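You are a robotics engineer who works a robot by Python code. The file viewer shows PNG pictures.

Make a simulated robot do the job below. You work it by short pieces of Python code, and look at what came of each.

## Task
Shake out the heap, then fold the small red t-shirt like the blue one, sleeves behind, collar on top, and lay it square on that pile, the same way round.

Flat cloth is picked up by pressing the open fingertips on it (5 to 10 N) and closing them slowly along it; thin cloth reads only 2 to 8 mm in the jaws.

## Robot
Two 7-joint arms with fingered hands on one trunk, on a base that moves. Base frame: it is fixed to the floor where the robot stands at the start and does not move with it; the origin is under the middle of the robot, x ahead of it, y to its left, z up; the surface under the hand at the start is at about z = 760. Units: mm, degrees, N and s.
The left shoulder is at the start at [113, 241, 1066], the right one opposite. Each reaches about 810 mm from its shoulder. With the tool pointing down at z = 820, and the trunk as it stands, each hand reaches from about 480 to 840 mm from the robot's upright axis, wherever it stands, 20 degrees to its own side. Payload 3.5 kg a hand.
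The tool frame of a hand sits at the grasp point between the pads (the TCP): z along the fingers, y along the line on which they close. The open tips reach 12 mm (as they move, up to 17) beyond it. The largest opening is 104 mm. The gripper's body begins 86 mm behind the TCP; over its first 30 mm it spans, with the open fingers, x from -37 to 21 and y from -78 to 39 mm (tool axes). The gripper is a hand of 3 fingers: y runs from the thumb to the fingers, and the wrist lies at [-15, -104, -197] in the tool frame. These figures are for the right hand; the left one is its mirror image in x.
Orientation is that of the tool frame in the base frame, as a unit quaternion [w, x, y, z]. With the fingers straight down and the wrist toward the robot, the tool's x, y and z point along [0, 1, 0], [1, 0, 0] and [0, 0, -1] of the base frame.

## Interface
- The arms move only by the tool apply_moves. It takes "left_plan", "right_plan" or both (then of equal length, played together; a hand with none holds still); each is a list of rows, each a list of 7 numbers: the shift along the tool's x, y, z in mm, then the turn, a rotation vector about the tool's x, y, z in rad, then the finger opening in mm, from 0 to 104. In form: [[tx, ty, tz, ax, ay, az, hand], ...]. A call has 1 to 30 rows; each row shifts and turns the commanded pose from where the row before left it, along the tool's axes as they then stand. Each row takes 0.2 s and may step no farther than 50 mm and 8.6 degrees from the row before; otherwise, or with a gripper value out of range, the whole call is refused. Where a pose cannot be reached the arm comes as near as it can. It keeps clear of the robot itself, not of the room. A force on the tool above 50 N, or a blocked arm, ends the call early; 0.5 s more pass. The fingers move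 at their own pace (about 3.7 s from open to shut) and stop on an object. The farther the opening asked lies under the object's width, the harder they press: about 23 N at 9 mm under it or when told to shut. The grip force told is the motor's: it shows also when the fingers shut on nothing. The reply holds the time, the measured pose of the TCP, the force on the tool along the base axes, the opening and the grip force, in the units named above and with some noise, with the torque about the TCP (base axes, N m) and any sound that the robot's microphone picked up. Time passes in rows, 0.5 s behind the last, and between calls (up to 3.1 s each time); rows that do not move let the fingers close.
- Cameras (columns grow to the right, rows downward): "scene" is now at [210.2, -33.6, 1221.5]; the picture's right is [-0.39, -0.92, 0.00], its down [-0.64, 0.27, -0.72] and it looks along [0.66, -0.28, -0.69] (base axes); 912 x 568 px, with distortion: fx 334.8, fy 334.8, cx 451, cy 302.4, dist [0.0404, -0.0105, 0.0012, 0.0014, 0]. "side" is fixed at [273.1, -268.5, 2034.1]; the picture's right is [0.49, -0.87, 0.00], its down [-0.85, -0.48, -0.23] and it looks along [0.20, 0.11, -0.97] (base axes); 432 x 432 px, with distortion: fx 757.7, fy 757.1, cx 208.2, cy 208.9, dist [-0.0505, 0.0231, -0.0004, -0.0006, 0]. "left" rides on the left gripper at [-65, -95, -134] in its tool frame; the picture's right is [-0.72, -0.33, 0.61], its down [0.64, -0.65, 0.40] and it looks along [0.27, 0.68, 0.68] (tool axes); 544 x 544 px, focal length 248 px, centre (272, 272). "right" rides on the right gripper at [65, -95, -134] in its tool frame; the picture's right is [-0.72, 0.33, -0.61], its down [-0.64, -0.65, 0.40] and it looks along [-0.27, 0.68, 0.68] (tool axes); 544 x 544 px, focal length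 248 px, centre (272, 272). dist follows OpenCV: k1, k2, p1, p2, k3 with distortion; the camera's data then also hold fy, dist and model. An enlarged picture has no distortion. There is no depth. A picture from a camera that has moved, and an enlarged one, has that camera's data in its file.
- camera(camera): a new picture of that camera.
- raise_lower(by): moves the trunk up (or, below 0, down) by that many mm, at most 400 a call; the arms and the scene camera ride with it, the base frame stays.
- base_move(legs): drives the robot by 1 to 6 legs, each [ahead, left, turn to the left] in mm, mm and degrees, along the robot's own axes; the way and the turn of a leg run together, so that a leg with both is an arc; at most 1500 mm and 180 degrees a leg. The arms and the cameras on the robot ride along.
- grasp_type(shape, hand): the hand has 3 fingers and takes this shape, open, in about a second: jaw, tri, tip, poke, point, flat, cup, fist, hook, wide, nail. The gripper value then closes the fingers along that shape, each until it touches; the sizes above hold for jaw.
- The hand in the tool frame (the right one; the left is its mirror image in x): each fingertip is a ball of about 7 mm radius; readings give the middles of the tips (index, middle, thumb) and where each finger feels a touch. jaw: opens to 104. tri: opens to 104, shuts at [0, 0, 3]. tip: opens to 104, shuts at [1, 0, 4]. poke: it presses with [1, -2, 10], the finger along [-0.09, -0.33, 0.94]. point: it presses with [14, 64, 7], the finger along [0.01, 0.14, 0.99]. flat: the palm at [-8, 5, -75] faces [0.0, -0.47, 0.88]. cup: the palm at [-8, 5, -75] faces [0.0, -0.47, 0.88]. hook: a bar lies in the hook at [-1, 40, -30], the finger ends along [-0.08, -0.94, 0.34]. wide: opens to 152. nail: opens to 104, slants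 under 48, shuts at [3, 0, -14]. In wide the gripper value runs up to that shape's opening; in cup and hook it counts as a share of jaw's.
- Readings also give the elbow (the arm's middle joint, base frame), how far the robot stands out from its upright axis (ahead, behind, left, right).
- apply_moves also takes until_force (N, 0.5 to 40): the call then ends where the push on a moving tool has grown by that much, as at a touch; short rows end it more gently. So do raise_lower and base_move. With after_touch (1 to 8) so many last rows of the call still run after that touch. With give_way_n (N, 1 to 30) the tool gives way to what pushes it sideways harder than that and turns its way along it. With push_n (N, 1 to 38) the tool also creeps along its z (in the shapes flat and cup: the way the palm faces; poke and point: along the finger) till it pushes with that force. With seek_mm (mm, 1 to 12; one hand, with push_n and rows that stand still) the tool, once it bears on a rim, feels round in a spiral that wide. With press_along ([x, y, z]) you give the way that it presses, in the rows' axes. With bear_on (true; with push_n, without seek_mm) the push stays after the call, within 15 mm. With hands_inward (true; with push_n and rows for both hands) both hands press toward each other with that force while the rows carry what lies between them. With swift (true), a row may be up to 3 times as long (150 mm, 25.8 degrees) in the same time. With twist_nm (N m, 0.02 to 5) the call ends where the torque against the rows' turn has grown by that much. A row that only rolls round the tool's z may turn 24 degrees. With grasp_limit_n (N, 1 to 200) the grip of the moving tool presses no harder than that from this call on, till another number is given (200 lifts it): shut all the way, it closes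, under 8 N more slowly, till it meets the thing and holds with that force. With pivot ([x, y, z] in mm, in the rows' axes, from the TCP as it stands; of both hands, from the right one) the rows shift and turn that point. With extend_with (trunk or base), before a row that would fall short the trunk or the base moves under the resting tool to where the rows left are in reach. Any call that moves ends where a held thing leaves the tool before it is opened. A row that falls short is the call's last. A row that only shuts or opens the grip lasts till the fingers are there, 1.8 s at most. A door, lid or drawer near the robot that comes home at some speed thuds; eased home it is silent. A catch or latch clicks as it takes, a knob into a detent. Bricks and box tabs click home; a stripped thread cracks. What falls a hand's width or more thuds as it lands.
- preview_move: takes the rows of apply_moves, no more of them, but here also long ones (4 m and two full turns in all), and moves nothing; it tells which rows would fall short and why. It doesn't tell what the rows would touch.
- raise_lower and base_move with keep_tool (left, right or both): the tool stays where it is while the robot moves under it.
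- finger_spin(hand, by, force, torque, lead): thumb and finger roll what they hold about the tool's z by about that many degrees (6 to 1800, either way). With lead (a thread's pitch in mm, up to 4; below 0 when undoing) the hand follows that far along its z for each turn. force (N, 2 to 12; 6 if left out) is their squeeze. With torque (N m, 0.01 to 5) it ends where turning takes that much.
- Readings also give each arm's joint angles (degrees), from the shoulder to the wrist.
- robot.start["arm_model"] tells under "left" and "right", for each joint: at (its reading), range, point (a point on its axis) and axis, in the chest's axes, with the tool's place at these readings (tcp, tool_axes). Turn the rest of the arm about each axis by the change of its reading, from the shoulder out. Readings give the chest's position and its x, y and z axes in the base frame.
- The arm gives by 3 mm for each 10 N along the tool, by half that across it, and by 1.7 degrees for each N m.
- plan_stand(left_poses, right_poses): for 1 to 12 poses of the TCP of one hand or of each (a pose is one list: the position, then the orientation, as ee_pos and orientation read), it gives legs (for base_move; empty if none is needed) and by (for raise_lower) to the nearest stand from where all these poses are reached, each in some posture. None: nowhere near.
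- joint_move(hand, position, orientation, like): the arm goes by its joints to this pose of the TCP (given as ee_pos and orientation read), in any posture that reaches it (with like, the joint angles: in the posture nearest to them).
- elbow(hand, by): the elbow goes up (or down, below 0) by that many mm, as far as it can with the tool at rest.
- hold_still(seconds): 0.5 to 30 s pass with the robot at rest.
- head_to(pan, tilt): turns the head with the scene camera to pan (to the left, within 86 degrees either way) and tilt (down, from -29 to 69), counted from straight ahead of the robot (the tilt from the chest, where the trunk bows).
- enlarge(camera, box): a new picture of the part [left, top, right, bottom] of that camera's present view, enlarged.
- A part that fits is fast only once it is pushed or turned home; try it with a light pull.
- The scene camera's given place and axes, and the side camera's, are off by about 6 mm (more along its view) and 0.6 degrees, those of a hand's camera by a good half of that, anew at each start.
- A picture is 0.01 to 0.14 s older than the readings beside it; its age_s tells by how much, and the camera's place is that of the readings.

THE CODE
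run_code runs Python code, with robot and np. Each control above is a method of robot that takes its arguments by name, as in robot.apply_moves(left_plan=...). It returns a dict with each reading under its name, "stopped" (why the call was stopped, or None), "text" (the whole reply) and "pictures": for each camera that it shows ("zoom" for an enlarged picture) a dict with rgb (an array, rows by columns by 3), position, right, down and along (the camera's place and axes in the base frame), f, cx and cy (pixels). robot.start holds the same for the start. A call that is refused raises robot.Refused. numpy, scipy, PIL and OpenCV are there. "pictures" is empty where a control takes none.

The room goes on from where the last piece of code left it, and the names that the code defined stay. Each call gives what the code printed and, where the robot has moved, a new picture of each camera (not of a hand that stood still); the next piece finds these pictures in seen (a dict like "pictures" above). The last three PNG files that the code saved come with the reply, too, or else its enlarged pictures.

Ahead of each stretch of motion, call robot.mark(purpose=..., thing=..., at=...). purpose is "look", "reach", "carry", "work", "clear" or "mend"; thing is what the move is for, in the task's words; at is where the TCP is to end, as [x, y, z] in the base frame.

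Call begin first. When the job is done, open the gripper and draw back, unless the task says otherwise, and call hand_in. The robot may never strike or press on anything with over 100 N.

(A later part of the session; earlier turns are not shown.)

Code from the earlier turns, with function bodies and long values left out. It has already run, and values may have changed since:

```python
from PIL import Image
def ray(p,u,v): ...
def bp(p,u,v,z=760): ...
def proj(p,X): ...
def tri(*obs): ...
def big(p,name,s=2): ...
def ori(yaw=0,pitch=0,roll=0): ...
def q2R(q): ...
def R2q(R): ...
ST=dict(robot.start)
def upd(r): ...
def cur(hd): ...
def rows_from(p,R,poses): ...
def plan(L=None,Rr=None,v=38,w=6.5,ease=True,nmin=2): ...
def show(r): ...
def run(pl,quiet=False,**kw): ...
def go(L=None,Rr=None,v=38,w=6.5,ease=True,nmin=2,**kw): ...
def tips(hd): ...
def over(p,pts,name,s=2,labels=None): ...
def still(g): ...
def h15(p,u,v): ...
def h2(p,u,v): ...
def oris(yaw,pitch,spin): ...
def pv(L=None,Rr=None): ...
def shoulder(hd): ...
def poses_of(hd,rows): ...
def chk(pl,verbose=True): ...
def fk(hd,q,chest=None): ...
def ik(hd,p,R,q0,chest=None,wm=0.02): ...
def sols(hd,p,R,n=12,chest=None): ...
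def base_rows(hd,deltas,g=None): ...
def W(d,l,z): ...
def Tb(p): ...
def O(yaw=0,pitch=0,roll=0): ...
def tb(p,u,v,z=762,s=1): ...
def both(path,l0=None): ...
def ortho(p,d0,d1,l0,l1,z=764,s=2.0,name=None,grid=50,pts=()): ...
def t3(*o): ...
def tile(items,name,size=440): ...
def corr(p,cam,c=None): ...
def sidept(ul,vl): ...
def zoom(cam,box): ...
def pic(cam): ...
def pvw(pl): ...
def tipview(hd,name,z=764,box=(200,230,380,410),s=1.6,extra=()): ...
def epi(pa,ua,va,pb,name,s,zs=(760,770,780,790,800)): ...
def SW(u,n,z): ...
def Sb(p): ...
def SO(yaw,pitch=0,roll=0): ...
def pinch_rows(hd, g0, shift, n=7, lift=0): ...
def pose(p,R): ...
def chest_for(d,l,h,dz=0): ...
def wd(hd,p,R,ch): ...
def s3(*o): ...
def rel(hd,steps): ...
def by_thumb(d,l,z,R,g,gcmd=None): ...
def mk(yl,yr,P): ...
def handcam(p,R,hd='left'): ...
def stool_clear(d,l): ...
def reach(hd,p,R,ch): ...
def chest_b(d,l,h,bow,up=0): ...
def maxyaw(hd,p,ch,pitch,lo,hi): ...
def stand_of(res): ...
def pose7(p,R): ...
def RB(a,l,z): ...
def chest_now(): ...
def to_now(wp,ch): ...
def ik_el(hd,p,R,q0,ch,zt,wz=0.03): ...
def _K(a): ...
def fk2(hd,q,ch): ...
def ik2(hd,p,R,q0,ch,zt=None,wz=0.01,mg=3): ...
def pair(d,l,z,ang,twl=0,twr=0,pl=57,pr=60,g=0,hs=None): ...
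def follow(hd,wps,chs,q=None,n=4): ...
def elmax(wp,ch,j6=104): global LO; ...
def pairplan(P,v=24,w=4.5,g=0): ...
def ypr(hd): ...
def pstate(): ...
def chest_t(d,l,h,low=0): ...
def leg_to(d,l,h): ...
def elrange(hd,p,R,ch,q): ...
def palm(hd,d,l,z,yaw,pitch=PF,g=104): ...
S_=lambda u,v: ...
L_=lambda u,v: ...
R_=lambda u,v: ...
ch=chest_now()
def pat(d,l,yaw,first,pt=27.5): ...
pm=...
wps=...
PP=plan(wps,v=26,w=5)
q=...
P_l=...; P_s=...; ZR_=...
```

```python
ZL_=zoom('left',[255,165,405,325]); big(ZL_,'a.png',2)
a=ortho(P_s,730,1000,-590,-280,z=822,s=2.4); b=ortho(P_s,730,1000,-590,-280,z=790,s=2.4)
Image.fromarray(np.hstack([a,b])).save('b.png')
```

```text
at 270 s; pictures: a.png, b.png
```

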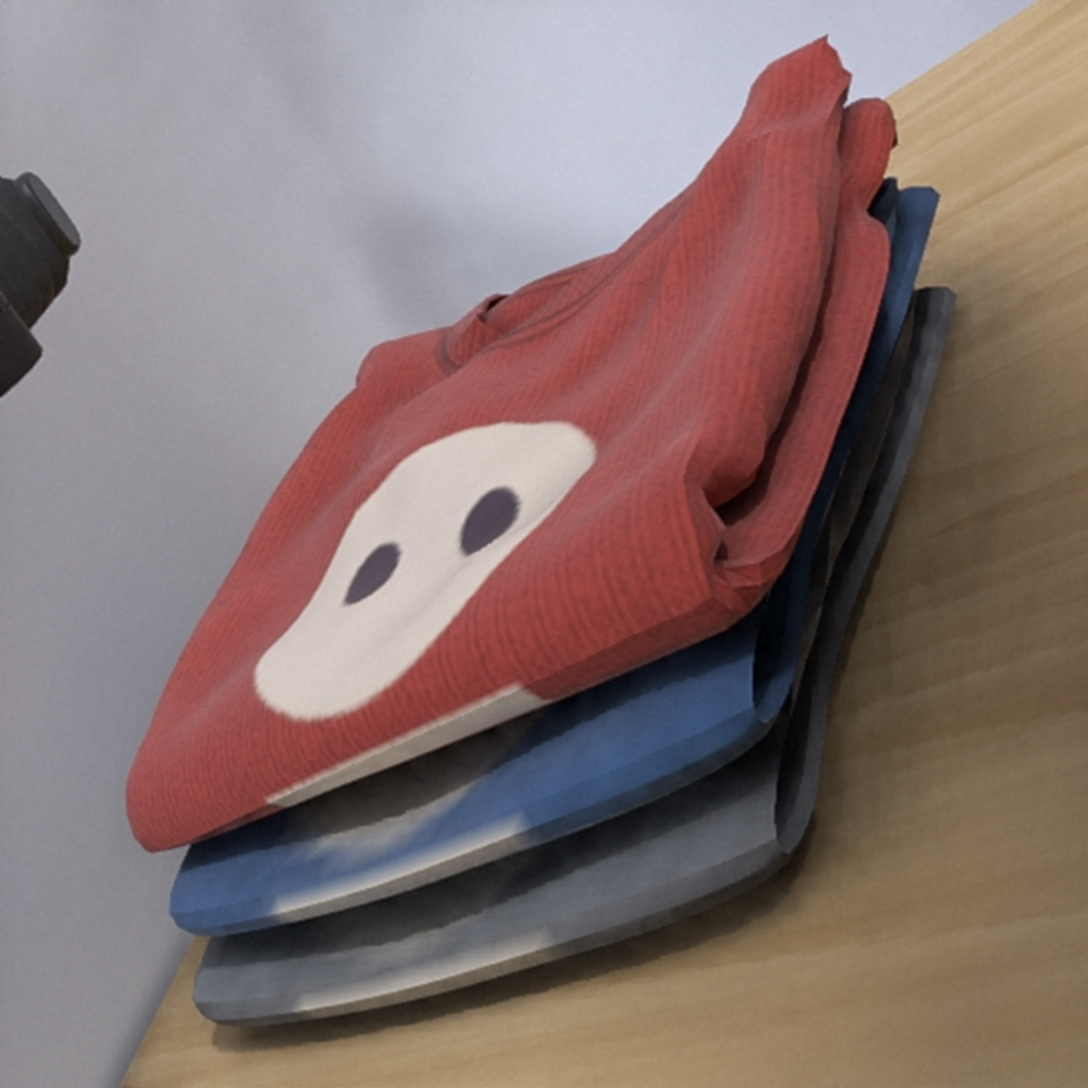

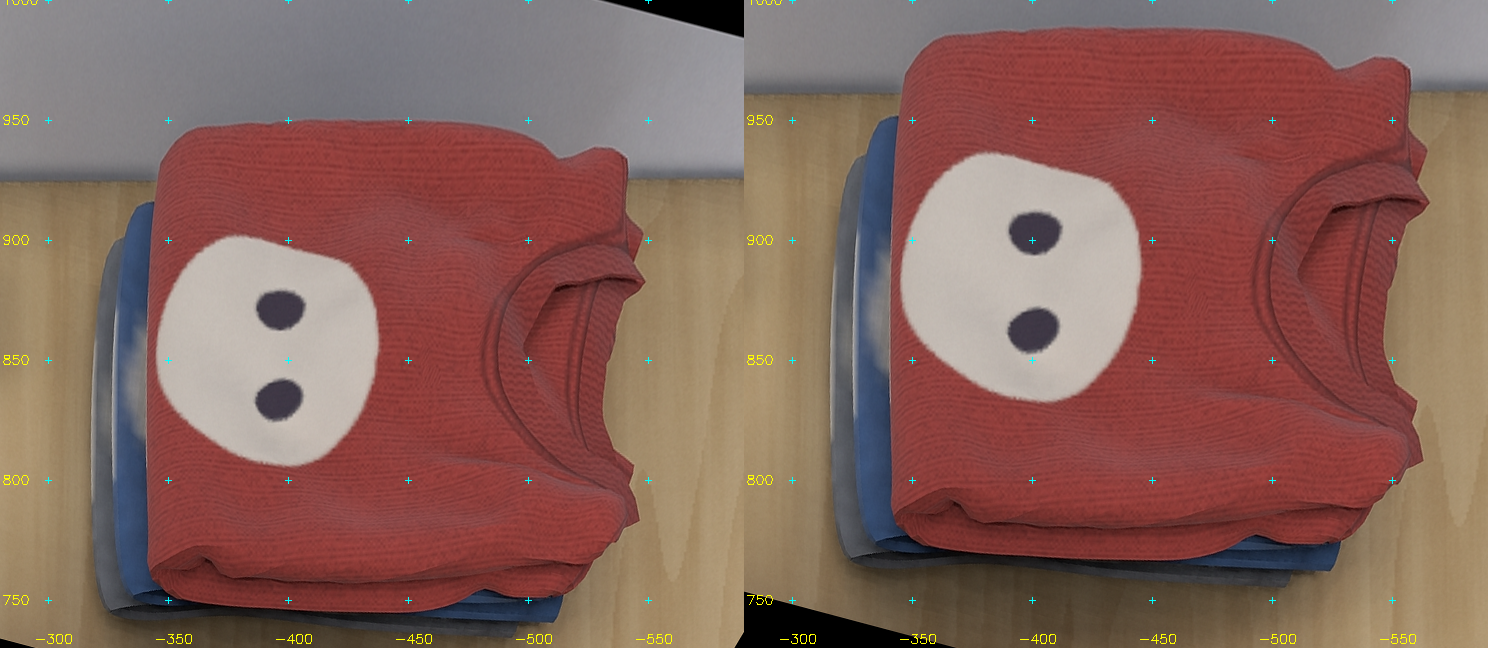

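```python
S_=lambda u,v:(P_s,u,v,1.5); L_=lambda u,v:(ZL_,u,v,2); R_=lambda u,v:(ZR_,u,v,1.8)
res={}
for n,o in {'red near eye':(S_(535,419),L_(490,520),R_(256,354)),'red far eye':(S_(511,323),L_(372,573),R_(369,392)),
 'red fold near':(S_(372,686),L_(716,590)),'red fold far':(S_(315,212),L_(130,812)),
 'blue fold near':(S_(347,727),L_(760,715)),'blue fold far':(S_(283,262),L_(172,910)),
 'grey fold near':(S_(307,762),L_(780,845)),'grey fold far':(S_(255,303),L_(193,995)),
 'red collar near':(S_(1128,448),R_(167,728)),'red collar far':(S_(993,206),R_(569,741)),'red far shoulder':(S_(913,108),R_(668,678)),
 'red hem near':(S_(1070,565),L_(895,135)),'red near shoulder':(S_(1108,460),L_(826,38)),'blue hem near':(S_(1070,604),L_(938,195)),'grey hem near':(S_(1014,642),L_(955,295))}.items():
    X,e=t3(*o); res[n]=X; print(n,X.round(),e)
for uv,n in [((191,788),'blue collar near'),((553,801),'blue collar far')]: print(n,Tb(bp(ZR_,uv[0]/1.8,uv[1]/1.8,790)).round())
print(Tb(tips('left')).round(),Tb(tips('right')).round())
```

```text
red near eye [ 832. -396.  823.] [1.0, 0.5, 0.7]
red far eye [ 867. -396.  825.] [1.0, 0.7, 0.5]
red fold near [ 766. -343.  816.] [0.2, 0.2]
red fold far [ 933. -348.  821.] [0.4, 0.4]
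blue fold near [ 771. -335.  794.] [0.6, 0.6]
blue fold far [ 938. -336.  798.] [1.5, 1.5]
grey fold near [ 778. -324.  774.] [0.3, 0.3]
grey fold far [ 942. -325.  779.] [0.9, 0.9]
red collar near [ 794. -553.  808.] [0.1, 0.1]
red collar far [ 892. -553.  813.] [0.2, 0.2]
red far shoulder [ 926. -538.  828.] [0.0, 0.0]
red hem near [ 766. -524.  803.] [0.3, 0.3]
red near shoulder [ 771. -535.  830.] [2.4, 2.4]
blue hem near [ 768. -528.  783.] [0.1, 0.1]
grey hem near [ 774. -516.  762.] [0.2, 0.2]
blue collar near [ 809. -551.  790.]
blue collar far [ 904. -554.  790.]
[[ 791. -267.  943.]
 [ 815. -263.  944.]
 [ 740. -247.  946.]] [[ 858. -618.  979.]
 [ 872. -629.  978.]
 [ 807. -685.  896.]]
at 270 s; pictures: none, as the robot has not moved
```

Request:
hand_in()

```text
Handed in.
```

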